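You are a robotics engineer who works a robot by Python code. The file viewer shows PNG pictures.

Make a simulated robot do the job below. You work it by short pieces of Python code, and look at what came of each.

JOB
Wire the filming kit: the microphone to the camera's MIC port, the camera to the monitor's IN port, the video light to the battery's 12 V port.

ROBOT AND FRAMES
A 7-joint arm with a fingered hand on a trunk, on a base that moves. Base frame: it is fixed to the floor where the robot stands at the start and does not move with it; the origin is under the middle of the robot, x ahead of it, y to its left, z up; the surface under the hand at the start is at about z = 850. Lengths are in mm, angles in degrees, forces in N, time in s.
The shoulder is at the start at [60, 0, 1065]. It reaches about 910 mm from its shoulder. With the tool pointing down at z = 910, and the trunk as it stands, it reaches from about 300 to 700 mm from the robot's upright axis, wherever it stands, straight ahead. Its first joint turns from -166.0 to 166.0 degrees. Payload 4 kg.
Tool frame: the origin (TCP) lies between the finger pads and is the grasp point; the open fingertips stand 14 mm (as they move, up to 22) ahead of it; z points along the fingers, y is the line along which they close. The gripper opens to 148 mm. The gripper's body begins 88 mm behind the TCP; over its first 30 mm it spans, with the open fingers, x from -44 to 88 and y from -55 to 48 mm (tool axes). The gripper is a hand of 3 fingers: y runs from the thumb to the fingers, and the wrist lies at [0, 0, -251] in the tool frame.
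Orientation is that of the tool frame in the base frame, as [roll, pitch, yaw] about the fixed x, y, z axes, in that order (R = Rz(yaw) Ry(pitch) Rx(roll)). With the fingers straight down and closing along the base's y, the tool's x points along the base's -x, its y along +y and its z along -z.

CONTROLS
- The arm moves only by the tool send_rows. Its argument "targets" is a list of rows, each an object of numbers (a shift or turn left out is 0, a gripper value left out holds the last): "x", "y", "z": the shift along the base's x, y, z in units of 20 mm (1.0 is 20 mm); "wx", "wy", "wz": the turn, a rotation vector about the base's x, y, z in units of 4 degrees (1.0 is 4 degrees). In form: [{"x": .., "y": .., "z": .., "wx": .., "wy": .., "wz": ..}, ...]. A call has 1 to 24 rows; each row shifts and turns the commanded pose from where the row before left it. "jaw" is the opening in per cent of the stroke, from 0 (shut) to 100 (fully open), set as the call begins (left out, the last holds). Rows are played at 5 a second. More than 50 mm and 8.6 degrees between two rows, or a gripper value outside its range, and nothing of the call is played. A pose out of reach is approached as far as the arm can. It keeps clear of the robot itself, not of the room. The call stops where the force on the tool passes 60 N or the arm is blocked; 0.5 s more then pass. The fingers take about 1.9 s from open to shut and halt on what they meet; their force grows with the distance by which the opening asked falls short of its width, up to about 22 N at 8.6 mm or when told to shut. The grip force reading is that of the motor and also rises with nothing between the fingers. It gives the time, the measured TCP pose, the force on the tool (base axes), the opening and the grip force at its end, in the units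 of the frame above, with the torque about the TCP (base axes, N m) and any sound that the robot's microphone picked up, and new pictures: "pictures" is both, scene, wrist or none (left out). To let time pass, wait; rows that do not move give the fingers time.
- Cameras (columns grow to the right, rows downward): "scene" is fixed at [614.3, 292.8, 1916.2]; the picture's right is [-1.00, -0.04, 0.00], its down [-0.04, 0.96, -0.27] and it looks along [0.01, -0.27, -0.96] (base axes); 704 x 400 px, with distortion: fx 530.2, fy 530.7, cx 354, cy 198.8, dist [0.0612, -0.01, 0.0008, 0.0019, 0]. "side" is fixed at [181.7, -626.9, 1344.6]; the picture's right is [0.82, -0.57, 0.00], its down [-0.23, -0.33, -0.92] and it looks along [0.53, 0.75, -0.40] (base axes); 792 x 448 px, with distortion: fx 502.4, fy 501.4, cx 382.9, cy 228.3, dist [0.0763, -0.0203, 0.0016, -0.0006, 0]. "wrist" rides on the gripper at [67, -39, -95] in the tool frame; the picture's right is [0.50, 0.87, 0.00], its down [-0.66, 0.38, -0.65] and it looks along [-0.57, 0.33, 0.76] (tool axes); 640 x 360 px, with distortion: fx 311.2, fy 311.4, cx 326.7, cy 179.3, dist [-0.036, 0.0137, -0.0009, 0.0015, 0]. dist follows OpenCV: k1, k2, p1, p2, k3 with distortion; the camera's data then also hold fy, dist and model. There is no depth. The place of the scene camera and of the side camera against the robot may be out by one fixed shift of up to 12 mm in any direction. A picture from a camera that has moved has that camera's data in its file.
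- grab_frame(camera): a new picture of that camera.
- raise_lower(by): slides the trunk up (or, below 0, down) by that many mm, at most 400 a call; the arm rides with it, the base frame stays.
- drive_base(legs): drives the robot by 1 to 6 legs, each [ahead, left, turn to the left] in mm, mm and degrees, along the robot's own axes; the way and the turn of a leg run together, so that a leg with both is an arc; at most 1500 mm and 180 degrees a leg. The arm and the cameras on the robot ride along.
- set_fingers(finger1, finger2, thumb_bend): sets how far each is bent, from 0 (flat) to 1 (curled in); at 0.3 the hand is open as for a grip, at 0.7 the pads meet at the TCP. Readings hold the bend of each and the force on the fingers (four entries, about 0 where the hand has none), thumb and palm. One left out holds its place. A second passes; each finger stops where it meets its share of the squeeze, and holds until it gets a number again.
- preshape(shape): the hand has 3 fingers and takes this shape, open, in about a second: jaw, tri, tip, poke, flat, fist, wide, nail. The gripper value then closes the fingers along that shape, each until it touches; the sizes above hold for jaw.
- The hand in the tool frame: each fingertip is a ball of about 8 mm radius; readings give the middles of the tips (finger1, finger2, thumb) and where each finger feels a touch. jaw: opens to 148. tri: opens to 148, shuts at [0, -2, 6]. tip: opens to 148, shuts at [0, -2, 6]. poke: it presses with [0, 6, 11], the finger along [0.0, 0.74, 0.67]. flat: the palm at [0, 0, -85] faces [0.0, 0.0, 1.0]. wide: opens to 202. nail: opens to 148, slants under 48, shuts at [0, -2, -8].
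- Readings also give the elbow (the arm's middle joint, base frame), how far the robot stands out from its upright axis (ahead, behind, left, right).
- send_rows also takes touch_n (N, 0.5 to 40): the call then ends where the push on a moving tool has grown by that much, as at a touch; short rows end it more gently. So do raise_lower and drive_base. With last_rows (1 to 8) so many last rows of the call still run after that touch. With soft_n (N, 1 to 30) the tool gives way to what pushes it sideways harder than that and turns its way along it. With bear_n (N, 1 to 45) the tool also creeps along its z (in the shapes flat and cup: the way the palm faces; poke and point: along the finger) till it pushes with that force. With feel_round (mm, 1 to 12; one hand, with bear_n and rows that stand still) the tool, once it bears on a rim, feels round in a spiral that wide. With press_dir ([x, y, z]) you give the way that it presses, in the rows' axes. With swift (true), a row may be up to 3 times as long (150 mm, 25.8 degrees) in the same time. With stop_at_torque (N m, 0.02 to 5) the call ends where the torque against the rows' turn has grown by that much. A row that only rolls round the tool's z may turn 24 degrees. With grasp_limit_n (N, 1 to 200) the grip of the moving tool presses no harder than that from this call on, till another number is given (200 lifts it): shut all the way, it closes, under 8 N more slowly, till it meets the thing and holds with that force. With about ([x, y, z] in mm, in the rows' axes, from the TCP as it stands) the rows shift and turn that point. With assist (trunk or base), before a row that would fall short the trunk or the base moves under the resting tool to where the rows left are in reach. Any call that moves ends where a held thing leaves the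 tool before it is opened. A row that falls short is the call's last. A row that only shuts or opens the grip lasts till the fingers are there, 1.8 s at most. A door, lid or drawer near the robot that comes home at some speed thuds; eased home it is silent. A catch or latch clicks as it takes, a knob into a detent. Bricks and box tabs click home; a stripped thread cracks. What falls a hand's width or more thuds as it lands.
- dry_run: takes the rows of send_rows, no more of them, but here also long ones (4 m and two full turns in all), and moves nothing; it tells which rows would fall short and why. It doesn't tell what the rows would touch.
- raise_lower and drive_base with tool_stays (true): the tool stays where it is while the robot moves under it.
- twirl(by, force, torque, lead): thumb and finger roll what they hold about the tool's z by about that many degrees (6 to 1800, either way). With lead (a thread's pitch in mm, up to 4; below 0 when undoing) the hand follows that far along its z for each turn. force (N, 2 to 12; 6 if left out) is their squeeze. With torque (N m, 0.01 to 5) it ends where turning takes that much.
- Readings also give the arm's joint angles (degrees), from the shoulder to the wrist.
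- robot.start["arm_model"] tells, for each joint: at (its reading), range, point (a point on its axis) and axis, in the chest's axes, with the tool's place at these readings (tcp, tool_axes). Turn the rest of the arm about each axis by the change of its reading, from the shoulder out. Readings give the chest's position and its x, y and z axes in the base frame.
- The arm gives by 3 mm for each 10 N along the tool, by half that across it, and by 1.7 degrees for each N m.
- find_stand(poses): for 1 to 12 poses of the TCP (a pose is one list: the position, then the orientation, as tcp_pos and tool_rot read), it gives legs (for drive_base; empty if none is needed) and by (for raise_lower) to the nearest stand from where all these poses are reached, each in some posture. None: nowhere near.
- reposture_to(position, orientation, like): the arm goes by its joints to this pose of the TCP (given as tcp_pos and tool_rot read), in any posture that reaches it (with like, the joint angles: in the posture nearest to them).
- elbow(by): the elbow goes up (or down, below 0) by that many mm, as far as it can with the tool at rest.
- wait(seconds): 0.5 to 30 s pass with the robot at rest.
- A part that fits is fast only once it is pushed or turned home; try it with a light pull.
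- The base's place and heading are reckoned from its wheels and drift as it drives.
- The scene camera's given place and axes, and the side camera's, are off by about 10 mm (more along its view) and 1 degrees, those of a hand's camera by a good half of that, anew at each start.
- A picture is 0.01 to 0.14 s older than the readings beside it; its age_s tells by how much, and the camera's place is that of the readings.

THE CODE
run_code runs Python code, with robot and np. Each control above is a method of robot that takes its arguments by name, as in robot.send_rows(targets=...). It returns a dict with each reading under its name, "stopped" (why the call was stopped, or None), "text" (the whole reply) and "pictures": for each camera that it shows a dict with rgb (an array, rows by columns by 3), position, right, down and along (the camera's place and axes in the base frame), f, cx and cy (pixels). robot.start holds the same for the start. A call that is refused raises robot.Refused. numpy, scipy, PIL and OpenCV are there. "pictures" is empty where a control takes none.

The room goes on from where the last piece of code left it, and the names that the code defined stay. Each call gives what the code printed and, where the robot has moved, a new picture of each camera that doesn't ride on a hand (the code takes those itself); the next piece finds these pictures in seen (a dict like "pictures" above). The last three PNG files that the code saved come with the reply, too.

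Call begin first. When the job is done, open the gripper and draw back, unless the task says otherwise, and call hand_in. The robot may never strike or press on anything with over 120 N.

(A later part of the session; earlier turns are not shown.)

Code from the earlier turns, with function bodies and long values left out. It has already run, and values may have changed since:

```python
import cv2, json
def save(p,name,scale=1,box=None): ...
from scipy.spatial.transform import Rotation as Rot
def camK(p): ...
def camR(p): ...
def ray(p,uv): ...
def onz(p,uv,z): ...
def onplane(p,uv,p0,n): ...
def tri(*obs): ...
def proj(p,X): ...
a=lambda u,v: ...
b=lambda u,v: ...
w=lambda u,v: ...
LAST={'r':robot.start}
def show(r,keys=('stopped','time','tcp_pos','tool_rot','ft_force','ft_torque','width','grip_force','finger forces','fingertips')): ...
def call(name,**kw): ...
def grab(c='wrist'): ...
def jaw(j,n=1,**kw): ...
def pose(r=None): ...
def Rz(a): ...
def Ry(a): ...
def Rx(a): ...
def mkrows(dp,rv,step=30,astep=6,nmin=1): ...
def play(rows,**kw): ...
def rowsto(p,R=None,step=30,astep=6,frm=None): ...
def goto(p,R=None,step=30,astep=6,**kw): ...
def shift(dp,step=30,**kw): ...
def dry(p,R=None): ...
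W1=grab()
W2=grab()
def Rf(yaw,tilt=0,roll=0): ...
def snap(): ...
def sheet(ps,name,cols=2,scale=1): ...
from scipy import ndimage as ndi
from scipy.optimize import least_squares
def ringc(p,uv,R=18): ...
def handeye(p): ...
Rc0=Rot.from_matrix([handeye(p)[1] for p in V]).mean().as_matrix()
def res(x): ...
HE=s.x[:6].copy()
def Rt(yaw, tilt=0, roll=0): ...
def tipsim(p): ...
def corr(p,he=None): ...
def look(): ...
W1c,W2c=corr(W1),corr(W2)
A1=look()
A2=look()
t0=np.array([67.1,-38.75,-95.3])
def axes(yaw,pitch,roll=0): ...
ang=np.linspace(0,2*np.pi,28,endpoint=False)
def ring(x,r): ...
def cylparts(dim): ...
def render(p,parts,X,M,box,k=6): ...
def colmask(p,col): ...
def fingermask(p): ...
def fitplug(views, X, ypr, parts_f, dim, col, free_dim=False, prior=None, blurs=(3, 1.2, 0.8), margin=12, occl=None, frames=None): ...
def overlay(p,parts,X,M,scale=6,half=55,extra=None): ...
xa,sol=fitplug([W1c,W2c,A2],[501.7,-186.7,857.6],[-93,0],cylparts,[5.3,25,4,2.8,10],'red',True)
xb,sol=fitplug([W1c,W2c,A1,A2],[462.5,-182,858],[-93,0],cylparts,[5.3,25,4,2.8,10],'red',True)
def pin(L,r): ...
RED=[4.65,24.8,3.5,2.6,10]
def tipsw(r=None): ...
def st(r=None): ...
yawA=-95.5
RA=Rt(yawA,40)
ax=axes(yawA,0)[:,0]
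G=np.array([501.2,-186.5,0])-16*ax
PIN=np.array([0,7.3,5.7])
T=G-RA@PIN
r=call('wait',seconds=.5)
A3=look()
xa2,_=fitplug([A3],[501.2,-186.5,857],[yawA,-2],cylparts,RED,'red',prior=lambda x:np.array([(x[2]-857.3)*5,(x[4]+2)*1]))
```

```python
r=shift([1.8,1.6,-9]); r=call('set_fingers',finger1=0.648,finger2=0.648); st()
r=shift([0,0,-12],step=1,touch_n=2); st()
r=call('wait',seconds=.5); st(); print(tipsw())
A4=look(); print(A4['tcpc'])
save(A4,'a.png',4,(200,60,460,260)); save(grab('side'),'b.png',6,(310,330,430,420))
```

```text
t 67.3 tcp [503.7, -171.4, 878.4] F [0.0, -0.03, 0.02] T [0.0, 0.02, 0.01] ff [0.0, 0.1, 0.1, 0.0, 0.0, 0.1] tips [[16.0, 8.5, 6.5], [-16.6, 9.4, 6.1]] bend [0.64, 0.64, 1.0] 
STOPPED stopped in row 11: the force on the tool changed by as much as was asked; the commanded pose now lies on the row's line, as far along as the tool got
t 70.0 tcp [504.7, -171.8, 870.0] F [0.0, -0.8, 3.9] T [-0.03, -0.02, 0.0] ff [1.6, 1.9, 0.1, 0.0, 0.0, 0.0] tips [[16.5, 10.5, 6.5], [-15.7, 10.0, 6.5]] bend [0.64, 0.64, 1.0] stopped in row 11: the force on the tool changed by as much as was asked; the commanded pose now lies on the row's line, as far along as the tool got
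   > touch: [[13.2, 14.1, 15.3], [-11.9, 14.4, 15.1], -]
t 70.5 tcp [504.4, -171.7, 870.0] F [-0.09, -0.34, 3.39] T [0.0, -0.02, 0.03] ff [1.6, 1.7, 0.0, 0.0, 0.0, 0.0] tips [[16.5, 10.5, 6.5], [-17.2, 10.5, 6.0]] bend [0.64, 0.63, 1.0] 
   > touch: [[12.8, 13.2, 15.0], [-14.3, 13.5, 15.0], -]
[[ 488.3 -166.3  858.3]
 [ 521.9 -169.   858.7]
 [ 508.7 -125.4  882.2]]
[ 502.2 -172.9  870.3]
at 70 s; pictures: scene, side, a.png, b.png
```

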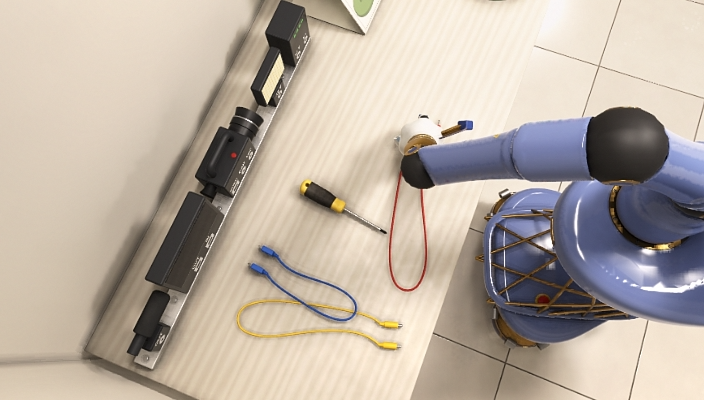

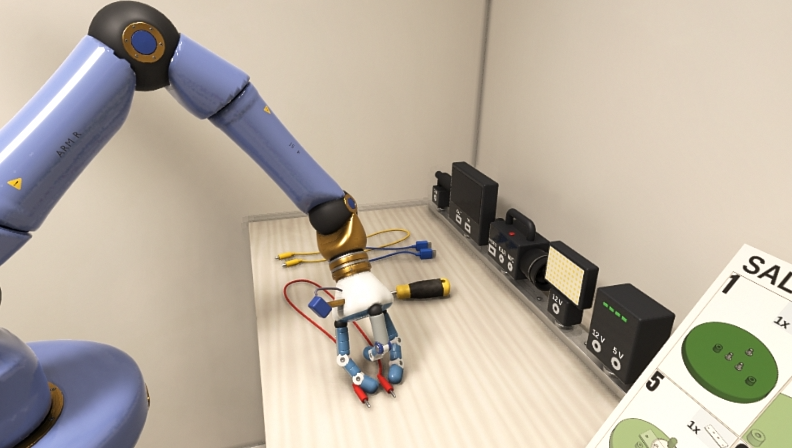

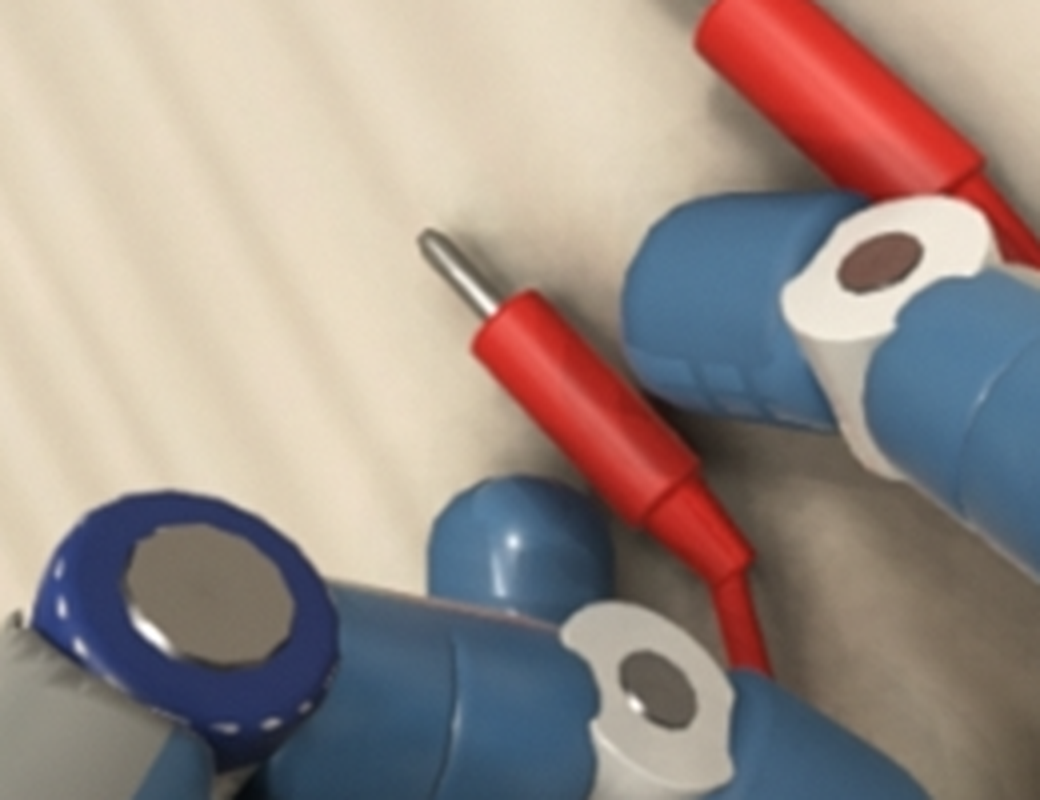

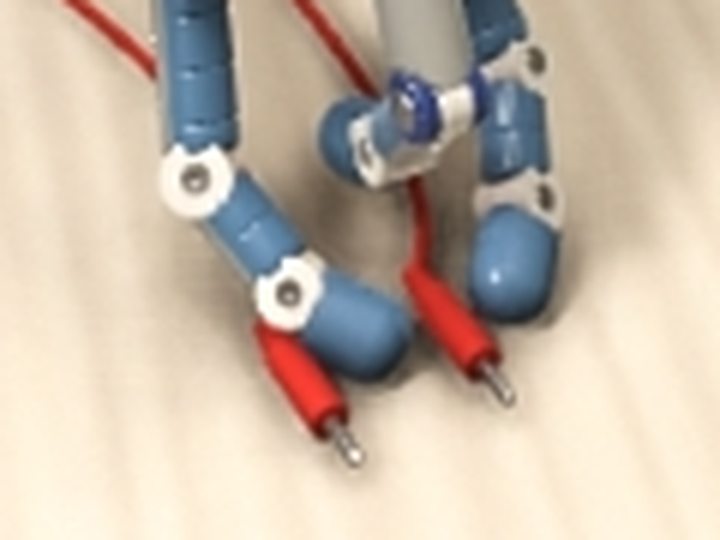

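```python
r=call('set_fingers',finger1=0.66,finger2=0.66); st()
r=shift([0,0,-3],step=.5,touch_n=1.5); st()
r=call('set_fingers',finger1=0.72,finger2=0.72); st()
r=call('wait',seconds=.5); st(); print(r['grip_force'])
A5=look(); print(A5['tcpc'])
save(A5,'a.png',4,(200,60,460,260)); save(grab('side'),'b.png',6,(310,330,430,420))
```

```text
t 71.7 tcp [503.8, -172.8, 869.6] F [-0.02, 0.11, 0.8] T [0.0, -0.02, 0.01] ff [0.0, 0.1, 0.0, 0.1, 0.1, 0.0] tips [[12.6, 6.3, 6.2], [-13.4, 7.1, 6.3]] bend [0.66, 0.66, 1.0] 
STOPPED stopped in row 4: the force on the tool changed by as much as was asked; the commanded pose now lies on the row's line, as far along as the tool got
t 73.1 tcp [504.0, -172.6, 869.0] F [0.7, -0.5, 2.8] T [0.01, -0.02, 0.03] ff [1.8, 0.6, 0.0, 0.0, 0.0, 0.1] tips [[13.8, 9.0, 4.5], [-13.0, 7.9, 5.3]] bend [0.66, 0.66, 1.0] stopped in row 4: the force on the tool changed by as much as was asked; the commanded pose now lies on the row's line, as far along as the tool got
   > touch: [[10.2, 12.2, 13.6], [-9.5, 10.7, 14.7], -]
t 74.1 tcp [504.0, -172.4, 869.0] F [-0.16, 0.48, 1.33] T [0.01, 0.02, -0.02] ff [3.5, 3.9, 0.1, 0.1, 0.1, 0.0] tips [[10.0, 2.8, 7.9], [-7.9, 1.7, 6.2]] bend [0.68, 0.7, 1.0] 
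   > touch: [[4.0, 5.7, 9.4], [-3.5, 4.1, 10.4], -]
t 74.6 tcp [504.0, -172.4, 869.0] F [0.27, 0.36, 1.03] T [0.03, -0.01, -0.01] ff [3.5, 3.9, 0.0, 0.1, 0.0, 0.0] tips [[8.5, 3.3, 6.8], [-7.9, 1.7, 6.2]] bend [0.68, 0.7, 1.0] 
   > touch: [[3.7, 5.1, 9.8], [-3.4, 4.2, 10.5], -]
4.0
[ 502.6 -174.1  867.8]
at 75 s; pictures: scene, side, a.png, b.png
```

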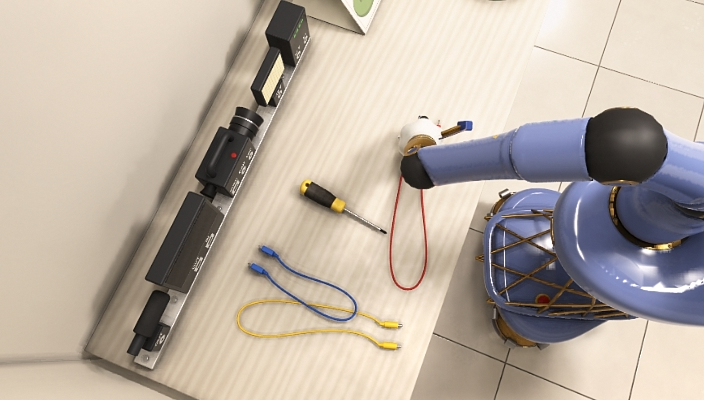

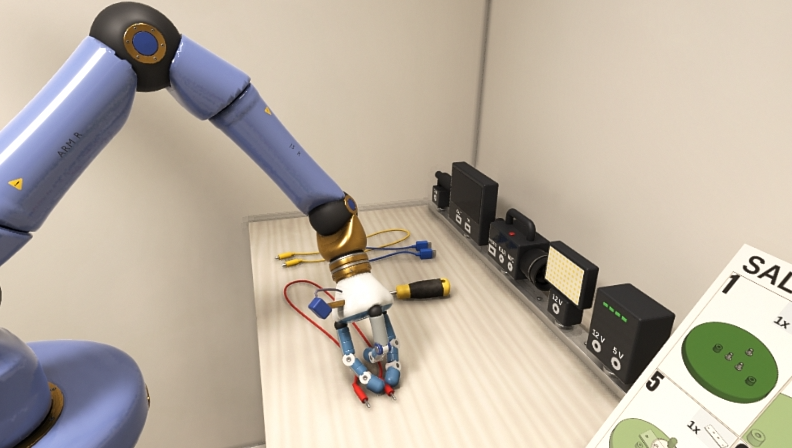

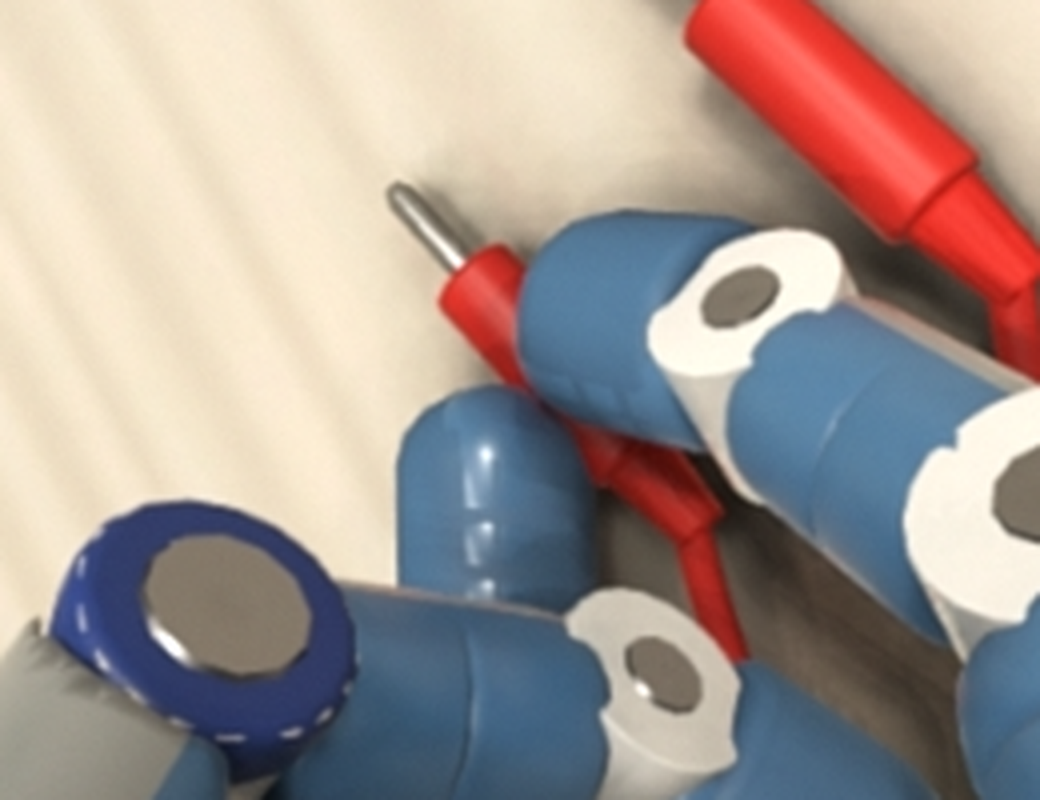

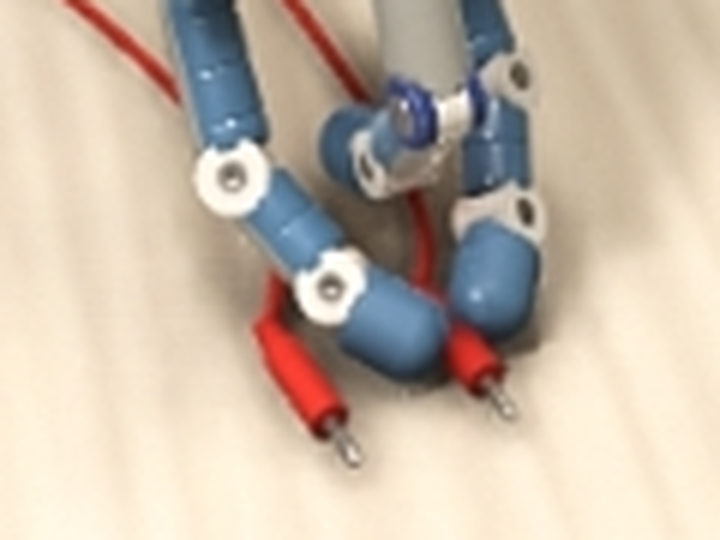

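```python
r=shift([0,0,8],step=2); st()
r=call('wait',seconds=1); st(); print(r['grip_force'])
A6=look(); print(A6['tcpc'])
save(A6,'a.png',4,(200,60,460,260)); save(grab('side'),'b.png',6,(310,330,430,420))
```

```text
t 75.9 tcp [502.6, -171.5, 876.0] F [-1.0, -0.3, 0.5] T [0.03, 0.02, 0.01] ff [3.3, 3.5, 0.0, 0.0, 0.0, 0.0] tips [[7.6, 3.5, 6.9], [-8.0, 3.3, 6.2]] bend [0.69, 0.7, 1.0] 
   > touch: [[3.7, 6.5, 13.5], [-4.2, 5.9, 14.9], -]
t 76.9 tcp [502.6, -171.5, 875.9] F [-0.05, 0.17, -0.08] T [0.03, 0.01, 0.01] ff [3.2, 3.6, 0.0, 0.0, 0.0, 0.0] tips [[7.6, 3.5, 6.9], [-8.0, 3.3, 6.2]] bend [0.69, 0.7, 1.0] 
   > touch: [[3.5, 6.5, 12.6], [-4.1, 5.9, 13.5], -]
3.3
[ 501.3 -173.4  876.1]
at 77 s; pictures: scene, side, a.png, b.png
```

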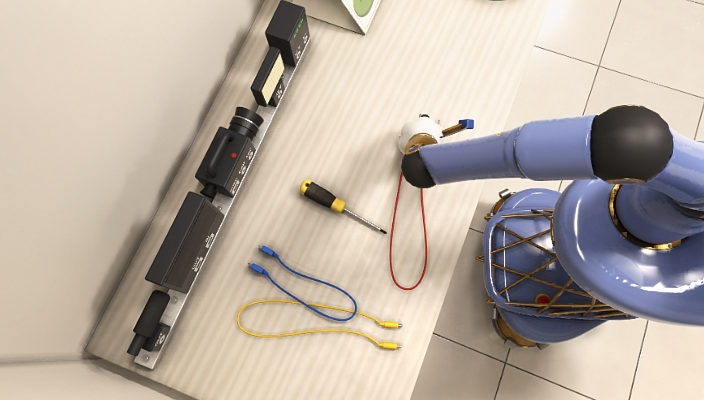

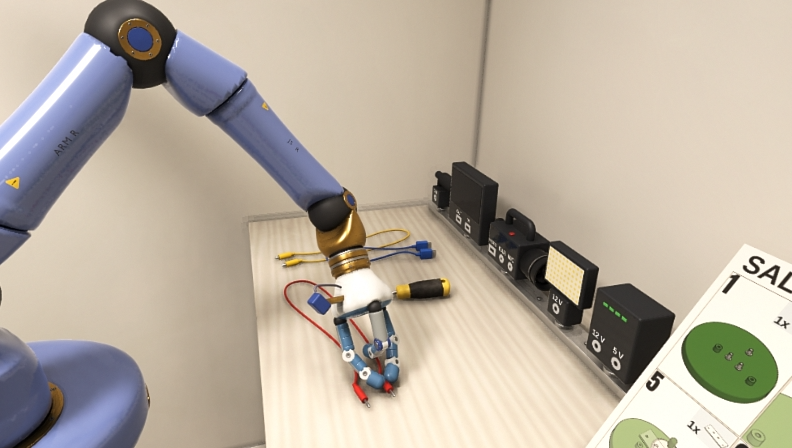

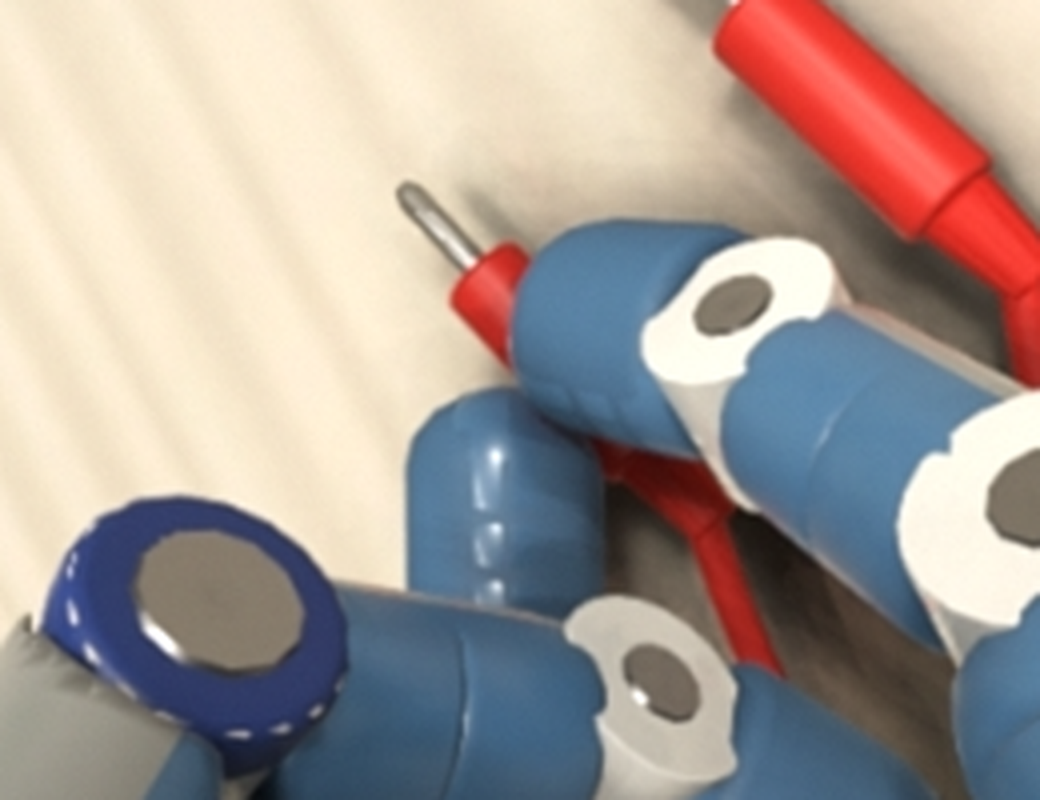

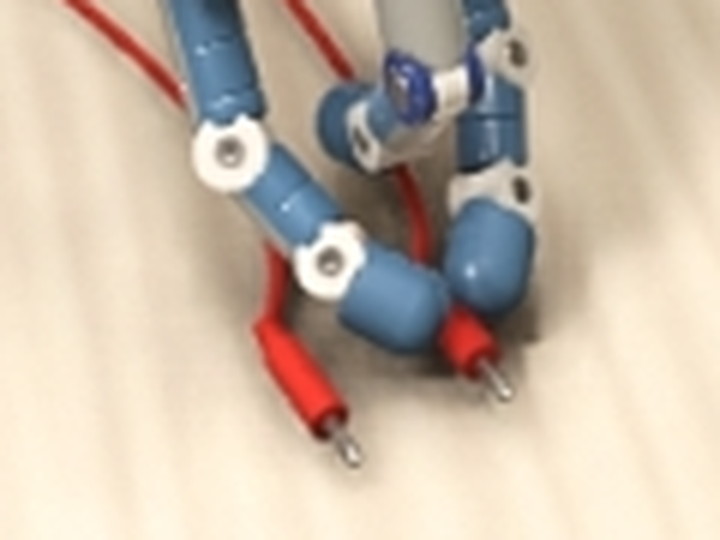

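```python
ims=[A6['rgb'][80:250,260:430]]
for v in (0.75,0.8):
    r=call('set_fingers',finger1=v,finger2=v); r=call('wait',seconds=1); st(); print(r['grip_force'])
    p=look(); ims.append(p['rgb'][80:250,260:430])
r=call('wait',seconds=5); st();p=look(); ims.append(p['rgb'][80:250,260:430])
sheet(ims,'a.png',2,3.5); save(grab('side'),'b.png',6,(310,330,430,420))
```

```text
t 78.9 tcp [502.6, -171.5, 875.9] F [-0.03, 0.41, -0.23] T [0.01, 0.02, 0.01] ff [3.9, 4.1, 0.1, 0.0, 0.0, 0.0] tips [[9.2, 2.8, 6.4], [-7.7, 2.0, 4.9]] bend [0.69, 0.7, 1.0] 
   > touch: [[4.2, 4.5, 12.0], [-2.7, 4.9, 12.7], -]
3.8
t 80.7 tcp [502.6, -171.5, 875.9] F [-0.15, 0.25, -0.27] T [0.01, 0.01, 0.02] ff [7.1, 6.9, 0.1, 0.0, 0.1, 0.0] tips [[8.7, 2.1, 6.4], [-8.4, -0.2, 3.7]] bend [0.7, 0.71, 1.0] 
   > touch: [[5.2, 4.0, 12.0], [-3.9, 3.3, 12.8], -]
6.9
t 85.7 tcp [502.6, -171.5, 875.9] F [0.2, 0.08, -0.11] T [0.01, 0.02, 0.03] ff [7.2, 6.9, 0.0, 0.0, 0.0, 0.0] tips [[8.7, 2.1, 6.4], [-8.4, -0.2, 3.7]] bend [0.7, 0.71, 1.0] 
   > touch: [[5.4, 4.2, 11.5], [-4.0, 2.4, 13.3], -]
at 86 s; pictures: scene, side, a.png, b.png
```

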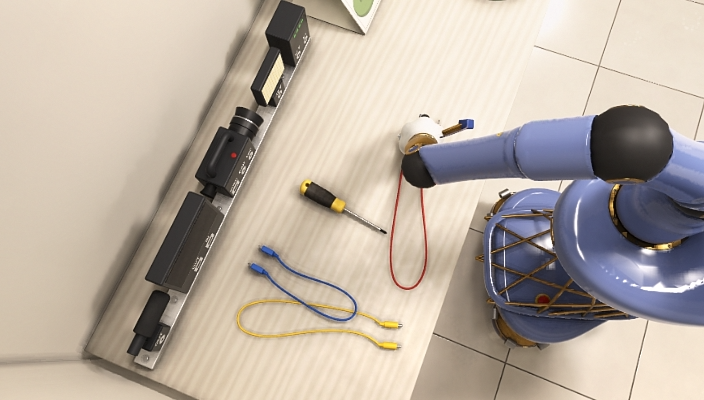

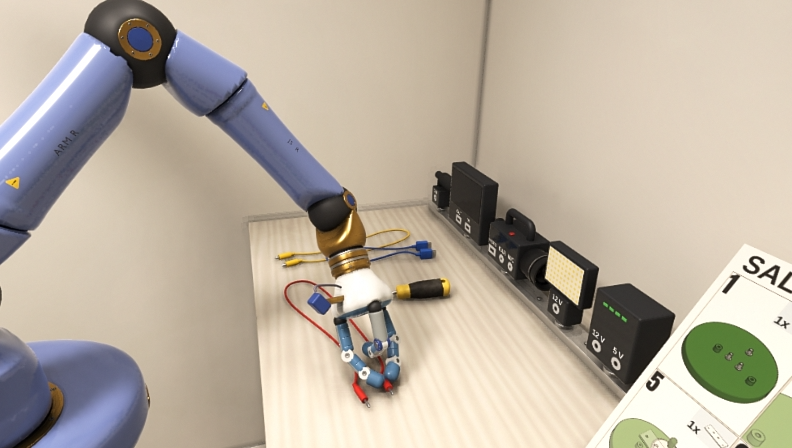

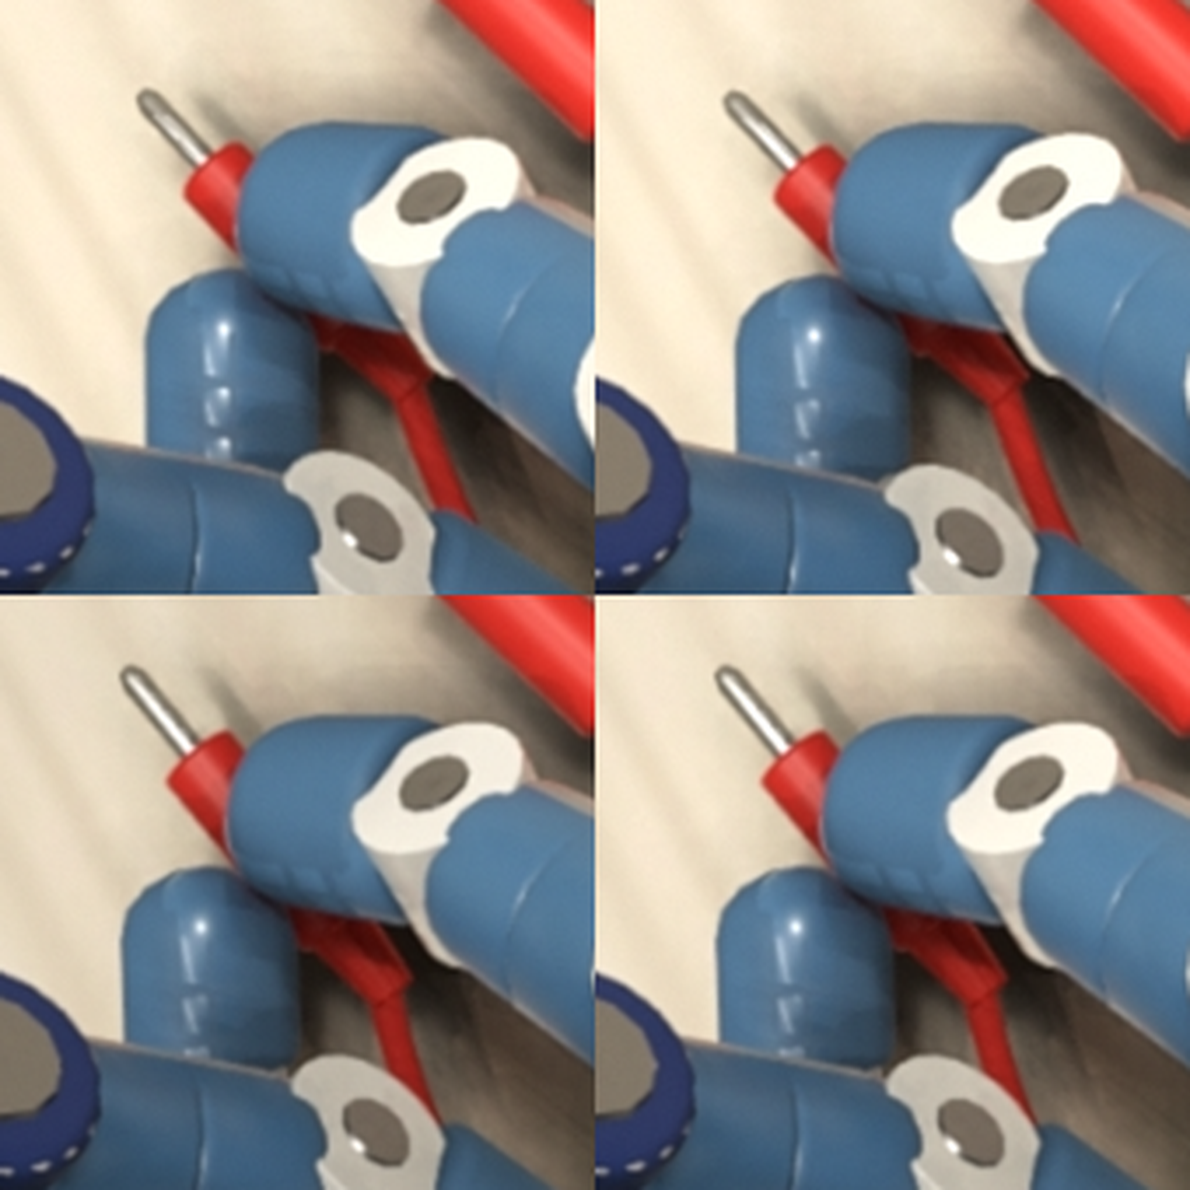

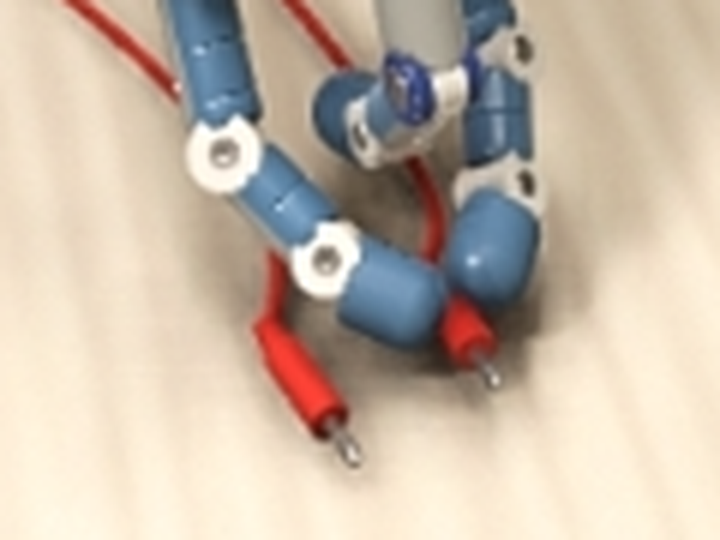

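```python
r=shift([0,0,40],step=8); st()
r=goto([540,-200,1010],step=15); st()
YAW=-19.5; dvec=Rz(YAW)@[1,0,0]; lvec=Rz(YAW)@[0,1,0]; up=np.array([0,0,1.])
MIC=np.array([854.75,-83.84,898.5])
print(dry(MIC-33*dvec+[0,0,12],Rt(YAW,40)))
print(r['joint angles'])
A7=look(); save(A7,'a.png',2)
```

```text
t 87.1 tcp [503.6, -171.3, 916.7] F [-0.4, 0.7, -1.0] T [0.02, 0.02, -0.02] ff [7.1, 6.9, 0.0, 0.0, 0.1, 0.0] tips [[8.7, 2.1, 6.4], [-8.4, -0.2, 3.7]] bend [0.7, 0.71, 1.0] 
   > touch: [[5.0, 4.6, 12.1], [-4.2, 2.6, 13.2], -]
t 89.0 tcp [539.7, -200.8, 1008.8] F [-0.1, 0.3, -0.4] T [0.0, -0.02, 0.01] ff [7.3, 6.8, 0.0, 0.0, 0.1, 0.0] tips [[8.7, 2.1, 6.4], [-8.4, -0.2, 3.7]] bend [0.7, 0.71, 1.0] 
   > touch: [[4.4, 3.8, 11.8], [-4.1, 2.8, 12.6], -]
every row is in reach
fingertips at the last pose, as now bent (base frame): [[823.0, -82.0, 906.0], [829.0, -66.0, 908.0], [779.0, -57.0, 925.0]]
[-5.6, 30.8, -14.2, 90.9, -37.2, 63.6, -72.9]
at 89 s; pictures: scene, side, a.png
```

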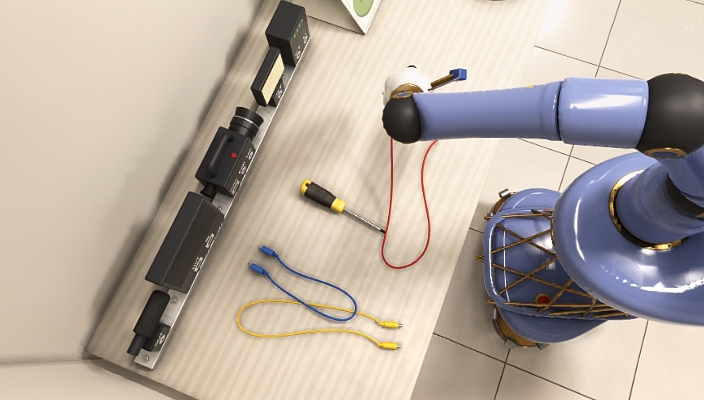

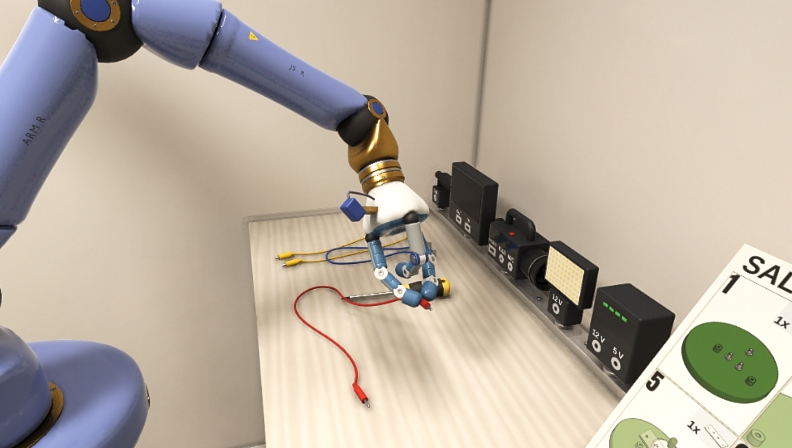

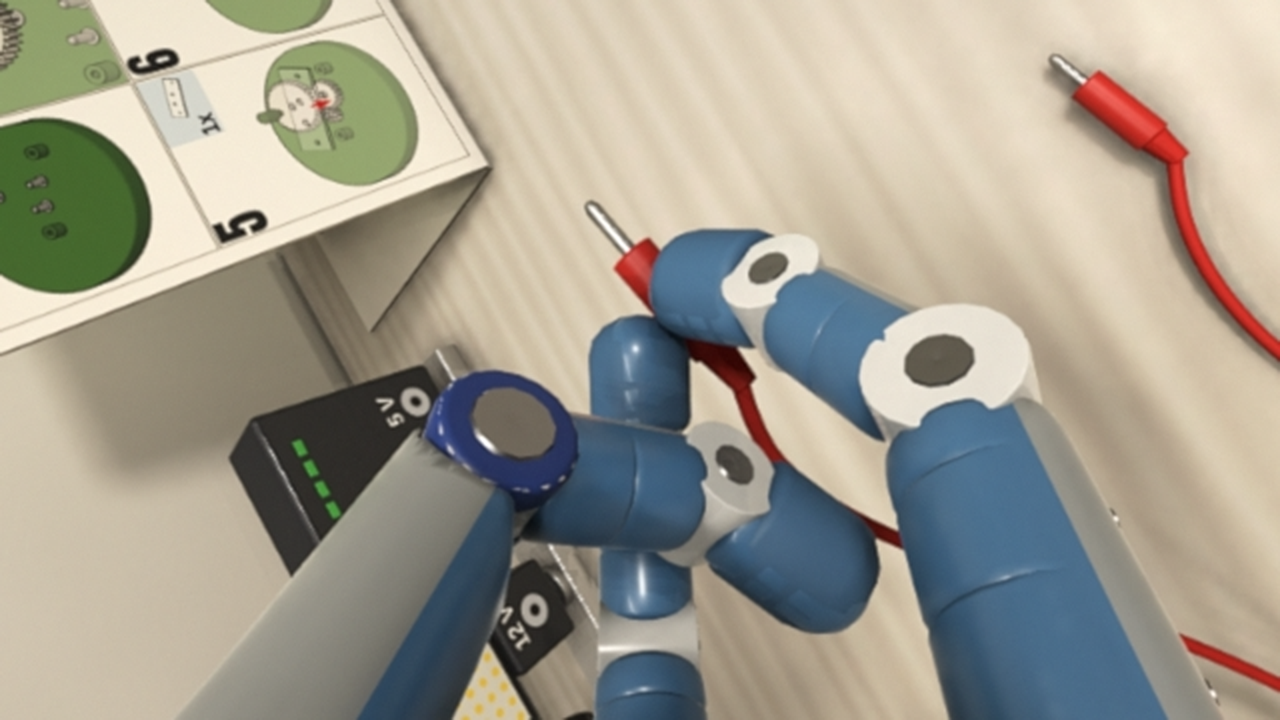

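```python
r=goto([490,-230,1130],step=15); st()
r=goto([490,-260,1230],Rt(-35,40),step=12,astep=4); r=call('wait',seconds=1); st(); print(r['joint angles'])
A8=look(); D8=grab('side'); S8=grab('scene')
def cropat(p,X,half=50,scale=6):
    c=proj(p,X)[0].astype(int); pad=np.pad(p['rgb'],((300,300),(300,300),(0,0))); x0,y0=c-half
    print('crop origin',x0,y0,'scale',scale)
    return cv2.resize(pad[y0+300:y0+300+2*half,x0+300:x0+300+2*half],None,fx=scale,fy=scale,interpolation=cv2.INTER_CUBIC)
sheet([cropat(A8,A8['tcp'],60,6),cropat(D8,A8['tcp'],60,6)],'a.png')
```

```text
t 91.7 tcp [489.1, -230.9, 1131.7] F [-0.7, -0.1, 0.2] T [0.01, -0.03, -0.01] ff [7.5, 6.9, 0.1, 0.0, 0.1, 0.0] tips [[8.7, 2.1, 6.4], [-8.4, -0.2, 3.7]] bend [0.7, 0.71, 1.0] 
   > touch: [[5.4, 3.2, 11.9], [-3.9, 2.1, 13.2], -]
STOPPED stopped in row 12: the held thing left the tool; the commanded pose is now the measured one
off by [  1.9  13.3 -36.9]
t 95.4 tcp [491.6, -247.2, 1193.6] F [0.21, 0.14, 0.06] T [-0.01, -0.02, 0.0] ff [0.0, 0.0, 0.0, 0.0, 0.0, 0.1] tips [[6.3, 2.3, 5.8], [-4.6, -2.5, 2.4]] bend [0.71, 0.73, 1.0] 
   > heard: thud, thud
[3.1, 0.3, -14.7, 99.1, -31.8, 52.4, -126.9]
crop origin 267 116 scale 6
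crop origin 359 113 scale 6
at 96 s; pictures: scene, side, a.png
```

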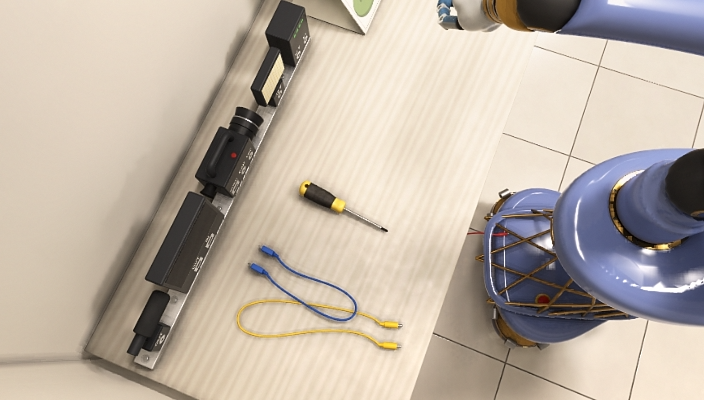

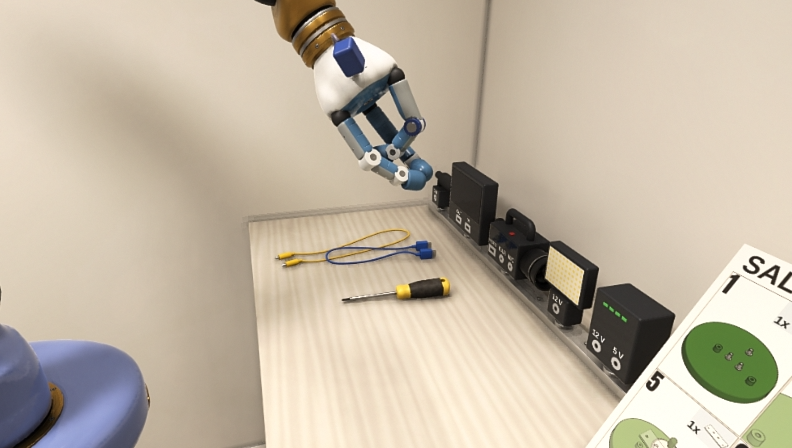

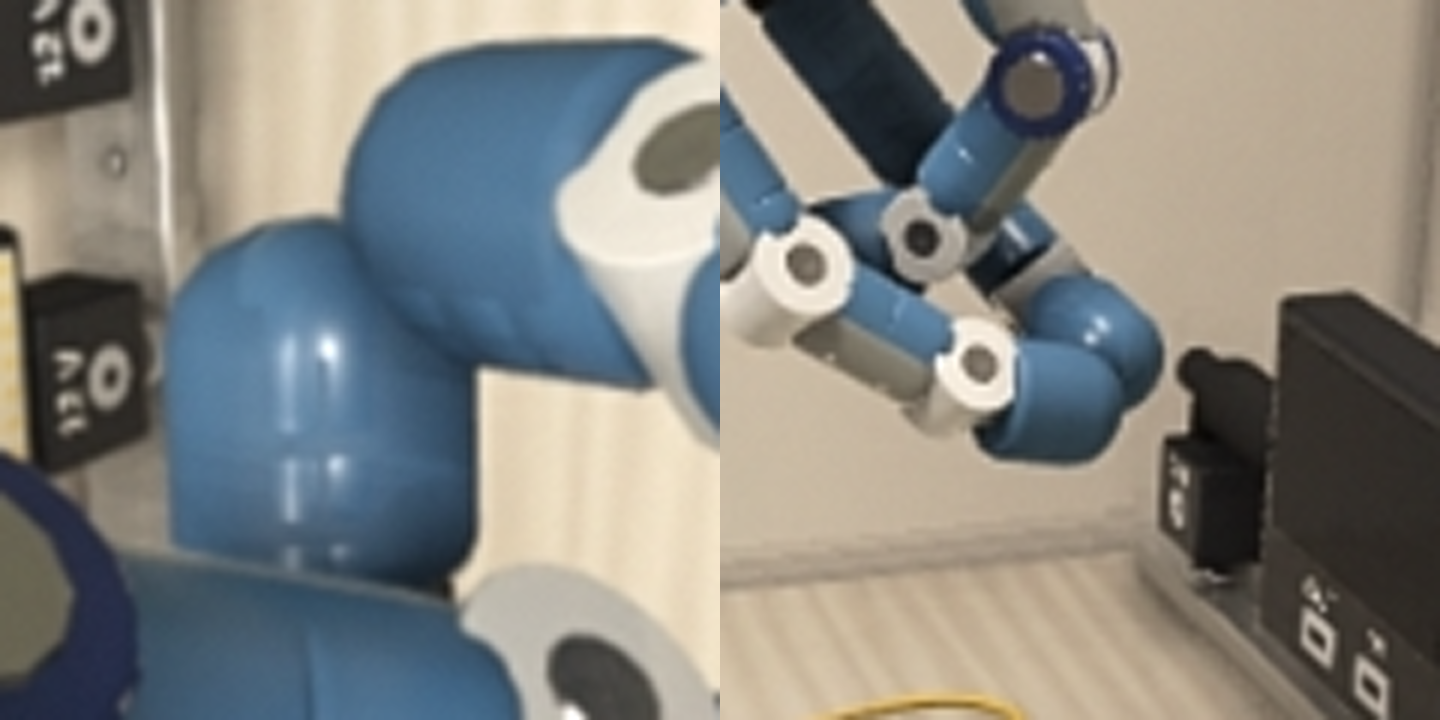

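```python
S9=grab('scene'); save(S9,'a.png',5,(420,160,660,380)); save(grab('side'),'b.png',2)
print(LAST['r']['text'])
for z in (0,150,250): print(z,onz(S9,(470,231),z),onz(S9,(503,234),z))
```

```text
time: 95.4
tcp_pos: [491.6, -247.2, 1193.6]
tool_rot: [-139.8, -0.4, -147.7]
ft_force: [-0.4, -0.3, 0.4]
mean force: [0.21, 0.14, 0.06]
ft_torque: [-0.01, -0.02, 0.0]
width: 37.5
grip_force: 0.2
shape: fingers
bend: [0.71, 0.73, 1.0]
finger forces: [0.0, 0.0, 0.0, 0.0, 0.0, 0.1]
fingertips: [[6.3, 2.3, 5.8], [-4.6, -2.5, 2.4], [0.5, 28.0, -41.6]]
joint angles: [3.1, 0.3, -14.7, 99.1, -31.8, 52.4, -126.9]
elbow: [95.6, -7.0, 1400.4]
trunk travel left (down, up): [-500.0, 90.0]
robot x, y, heading: [-0.8, -1.2, -0.1]
stands out: [517.0, 285.0, 324.0, 270.0]
chest position: [0.5, -0.1, 1063.4]
chest axes: [[1.0, 0.0, 0.0], [0.0, 1.0, 0.0], [0.0, 0.0, 1.0]]
heard: thud, thud
0 [ 205.  -132.7    0. ] [  85.5 -126.6    0. ]
150 [237.1 -99.4 150. ] [126.9 -93.7 150. ]
250 [258.4 -77.2 250. ] [154.5 -71.8 250. ]
at 96 s; pictures: a.png, b.png
```

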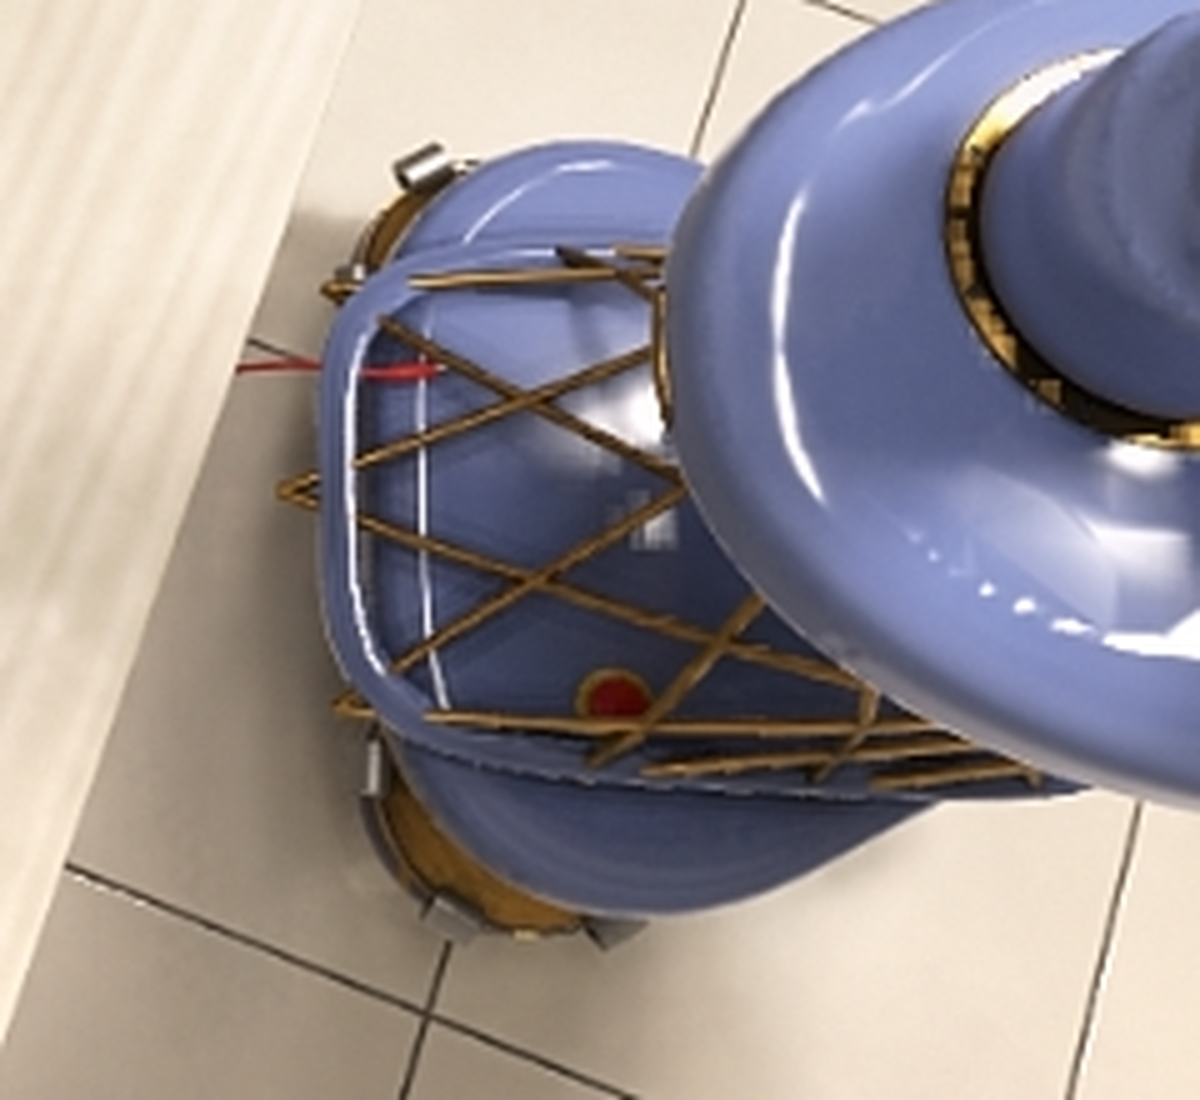

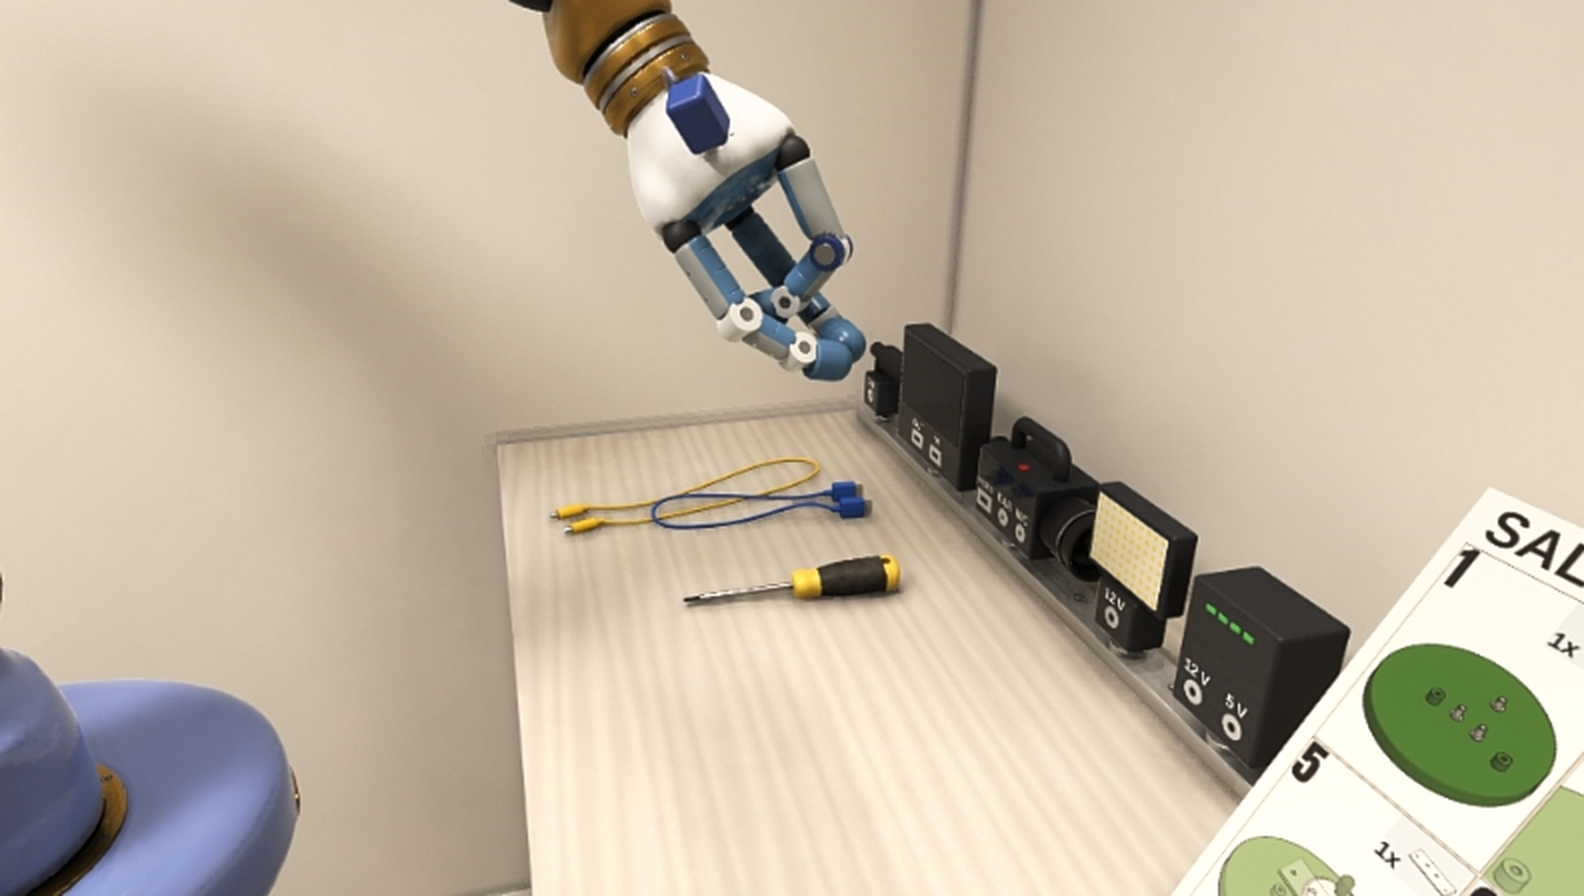

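```python
r=call('preshape',shape='jaw'); r=jaw(100)
def lookat(C,T,hint):
    # hint: world direction in which the picture's up should point (tool z leans that way)
    z=np.array(T,float)-C; z/=np.linalg.norm(z); y=-np.array(hint,float); y-=z*(y@z); y/=np.linalg.norm(y); x=np.cross(y,z)
    R=np.c_[x,y,z]@Rc0.T; return np.array(C,float)-R@t0,R
for hint in ([0,-1,0],[1,-1,0],[1,0,0]):
    p,R=lookat(np.array([270,-300,1150.]),[280,-100,100],hint); print(p,R[:,2],p-251*R[:,2],dry(p,R))
```

```text
[ 271.1 -280.6 1028.7] [ 0.  -0.5 -0.9] [ 269.1 -155.  1246. ] every row is in reach
fingertips at the last pose, as now bent (base frame): [[200.0, -319.0, 1042.0], [271.0, -213.0, 982.0], [342.0, -319.0, 1043.0]]
[ 273.7 -279.6 1028.9] [ 0.5 -0.3 -0.8] [ 154.9 -202.  1235.9] would fall short: row 2 (row 2: joint 7 at its end (1 is at the shoulder); short by 8.0 mm and 2.0 degrees; another posture of the arm reaches the last pose; with assist the robot looks for a place from which the rows are in reach)
fingertips at the last pose, as now bent (base frame): [[249.0, -358.0, 1036.0], [233.0, -229.0, 978.0], [348.0, -258.0, 1055.0]]
[ 274.8 -277.1 1029.4] [ 0.7  0.1 -0.7] [ 109.  -312.3 1214.5] would fall short: row 2, 3 (row 2: joint 2, 7 at its end (1 is at the shoulder); short by 15.0 mm and 6.0 degrees; another posture of the arm reaches the last pose; with assist the robot looks for a place from which the rows are in reach)
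fingertips at the last pose, as now bent (base frame): [[310.0, -351.0, 1037.0], [217.0, -267.0, 971.0], [309.0, -212.0, 1064.0]]
at 97 s; pictures: scene, side
```

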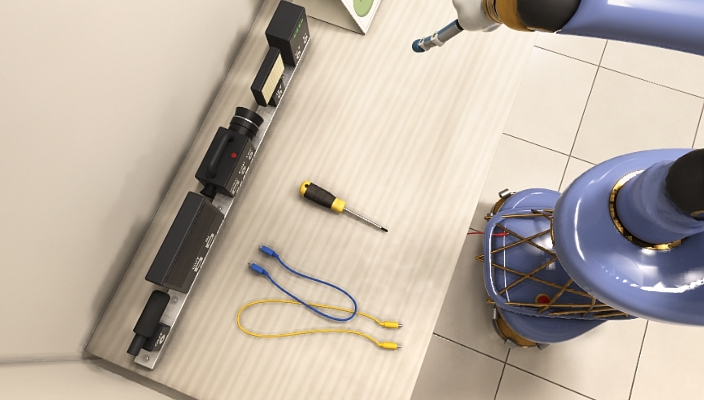

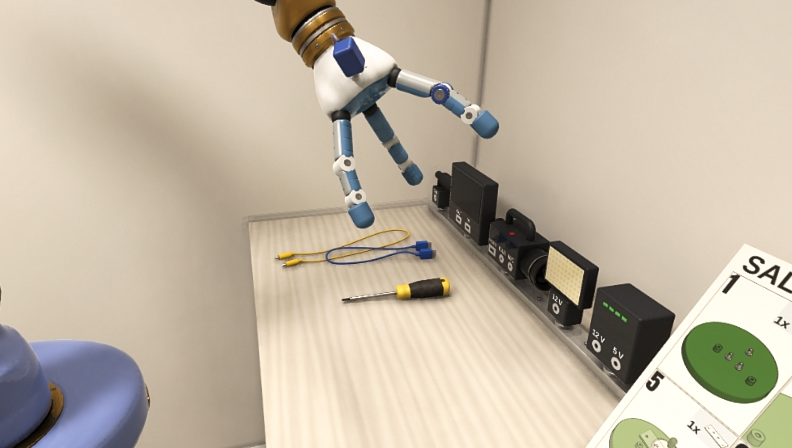

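```python
p,R=lookat(np.array([190,-430,1150.]),[280,-130,100],[-0.3,-1,0]); print(p,R[:,2],p-251*R[:,2],dry(p,R))
r=goto([350,-380,1130],R,step=25); r=goto(p,R,step=25); st(); print(r['joint angles'])
F1=look(); save(F1,'a.png',2)
```

```text
[ 199.  -399.7 1031.3] [-0.1 -0.4 -0.9] [ 228.7 -301.2 1260.2] every row is in reach
fingertips at the last pose, as now bent (base frame): [[120.0, -418.0, 1042.0], [220.0, -330.0, 991.0], [256.0, -458.0, 1041.0]]
t 101.5 tcp [199.8, -398.7, 1031.2] F [0.0, 0.0, 0.5] T [0.01, 0.02, 0.03] ff [0.0, 0.0, 0.0, 0.0, 0.1, 0.1] tips [[70.5, 41.0, 5.4], [-70.7, 41.0, 5.8]] bend [0.3, 0.3, 0.31] 
[116.4, 4.6, 58.4, 119.2, -31.2, 45.9, -172.4]
at 101 s; pictures: scene, side, a.png
```

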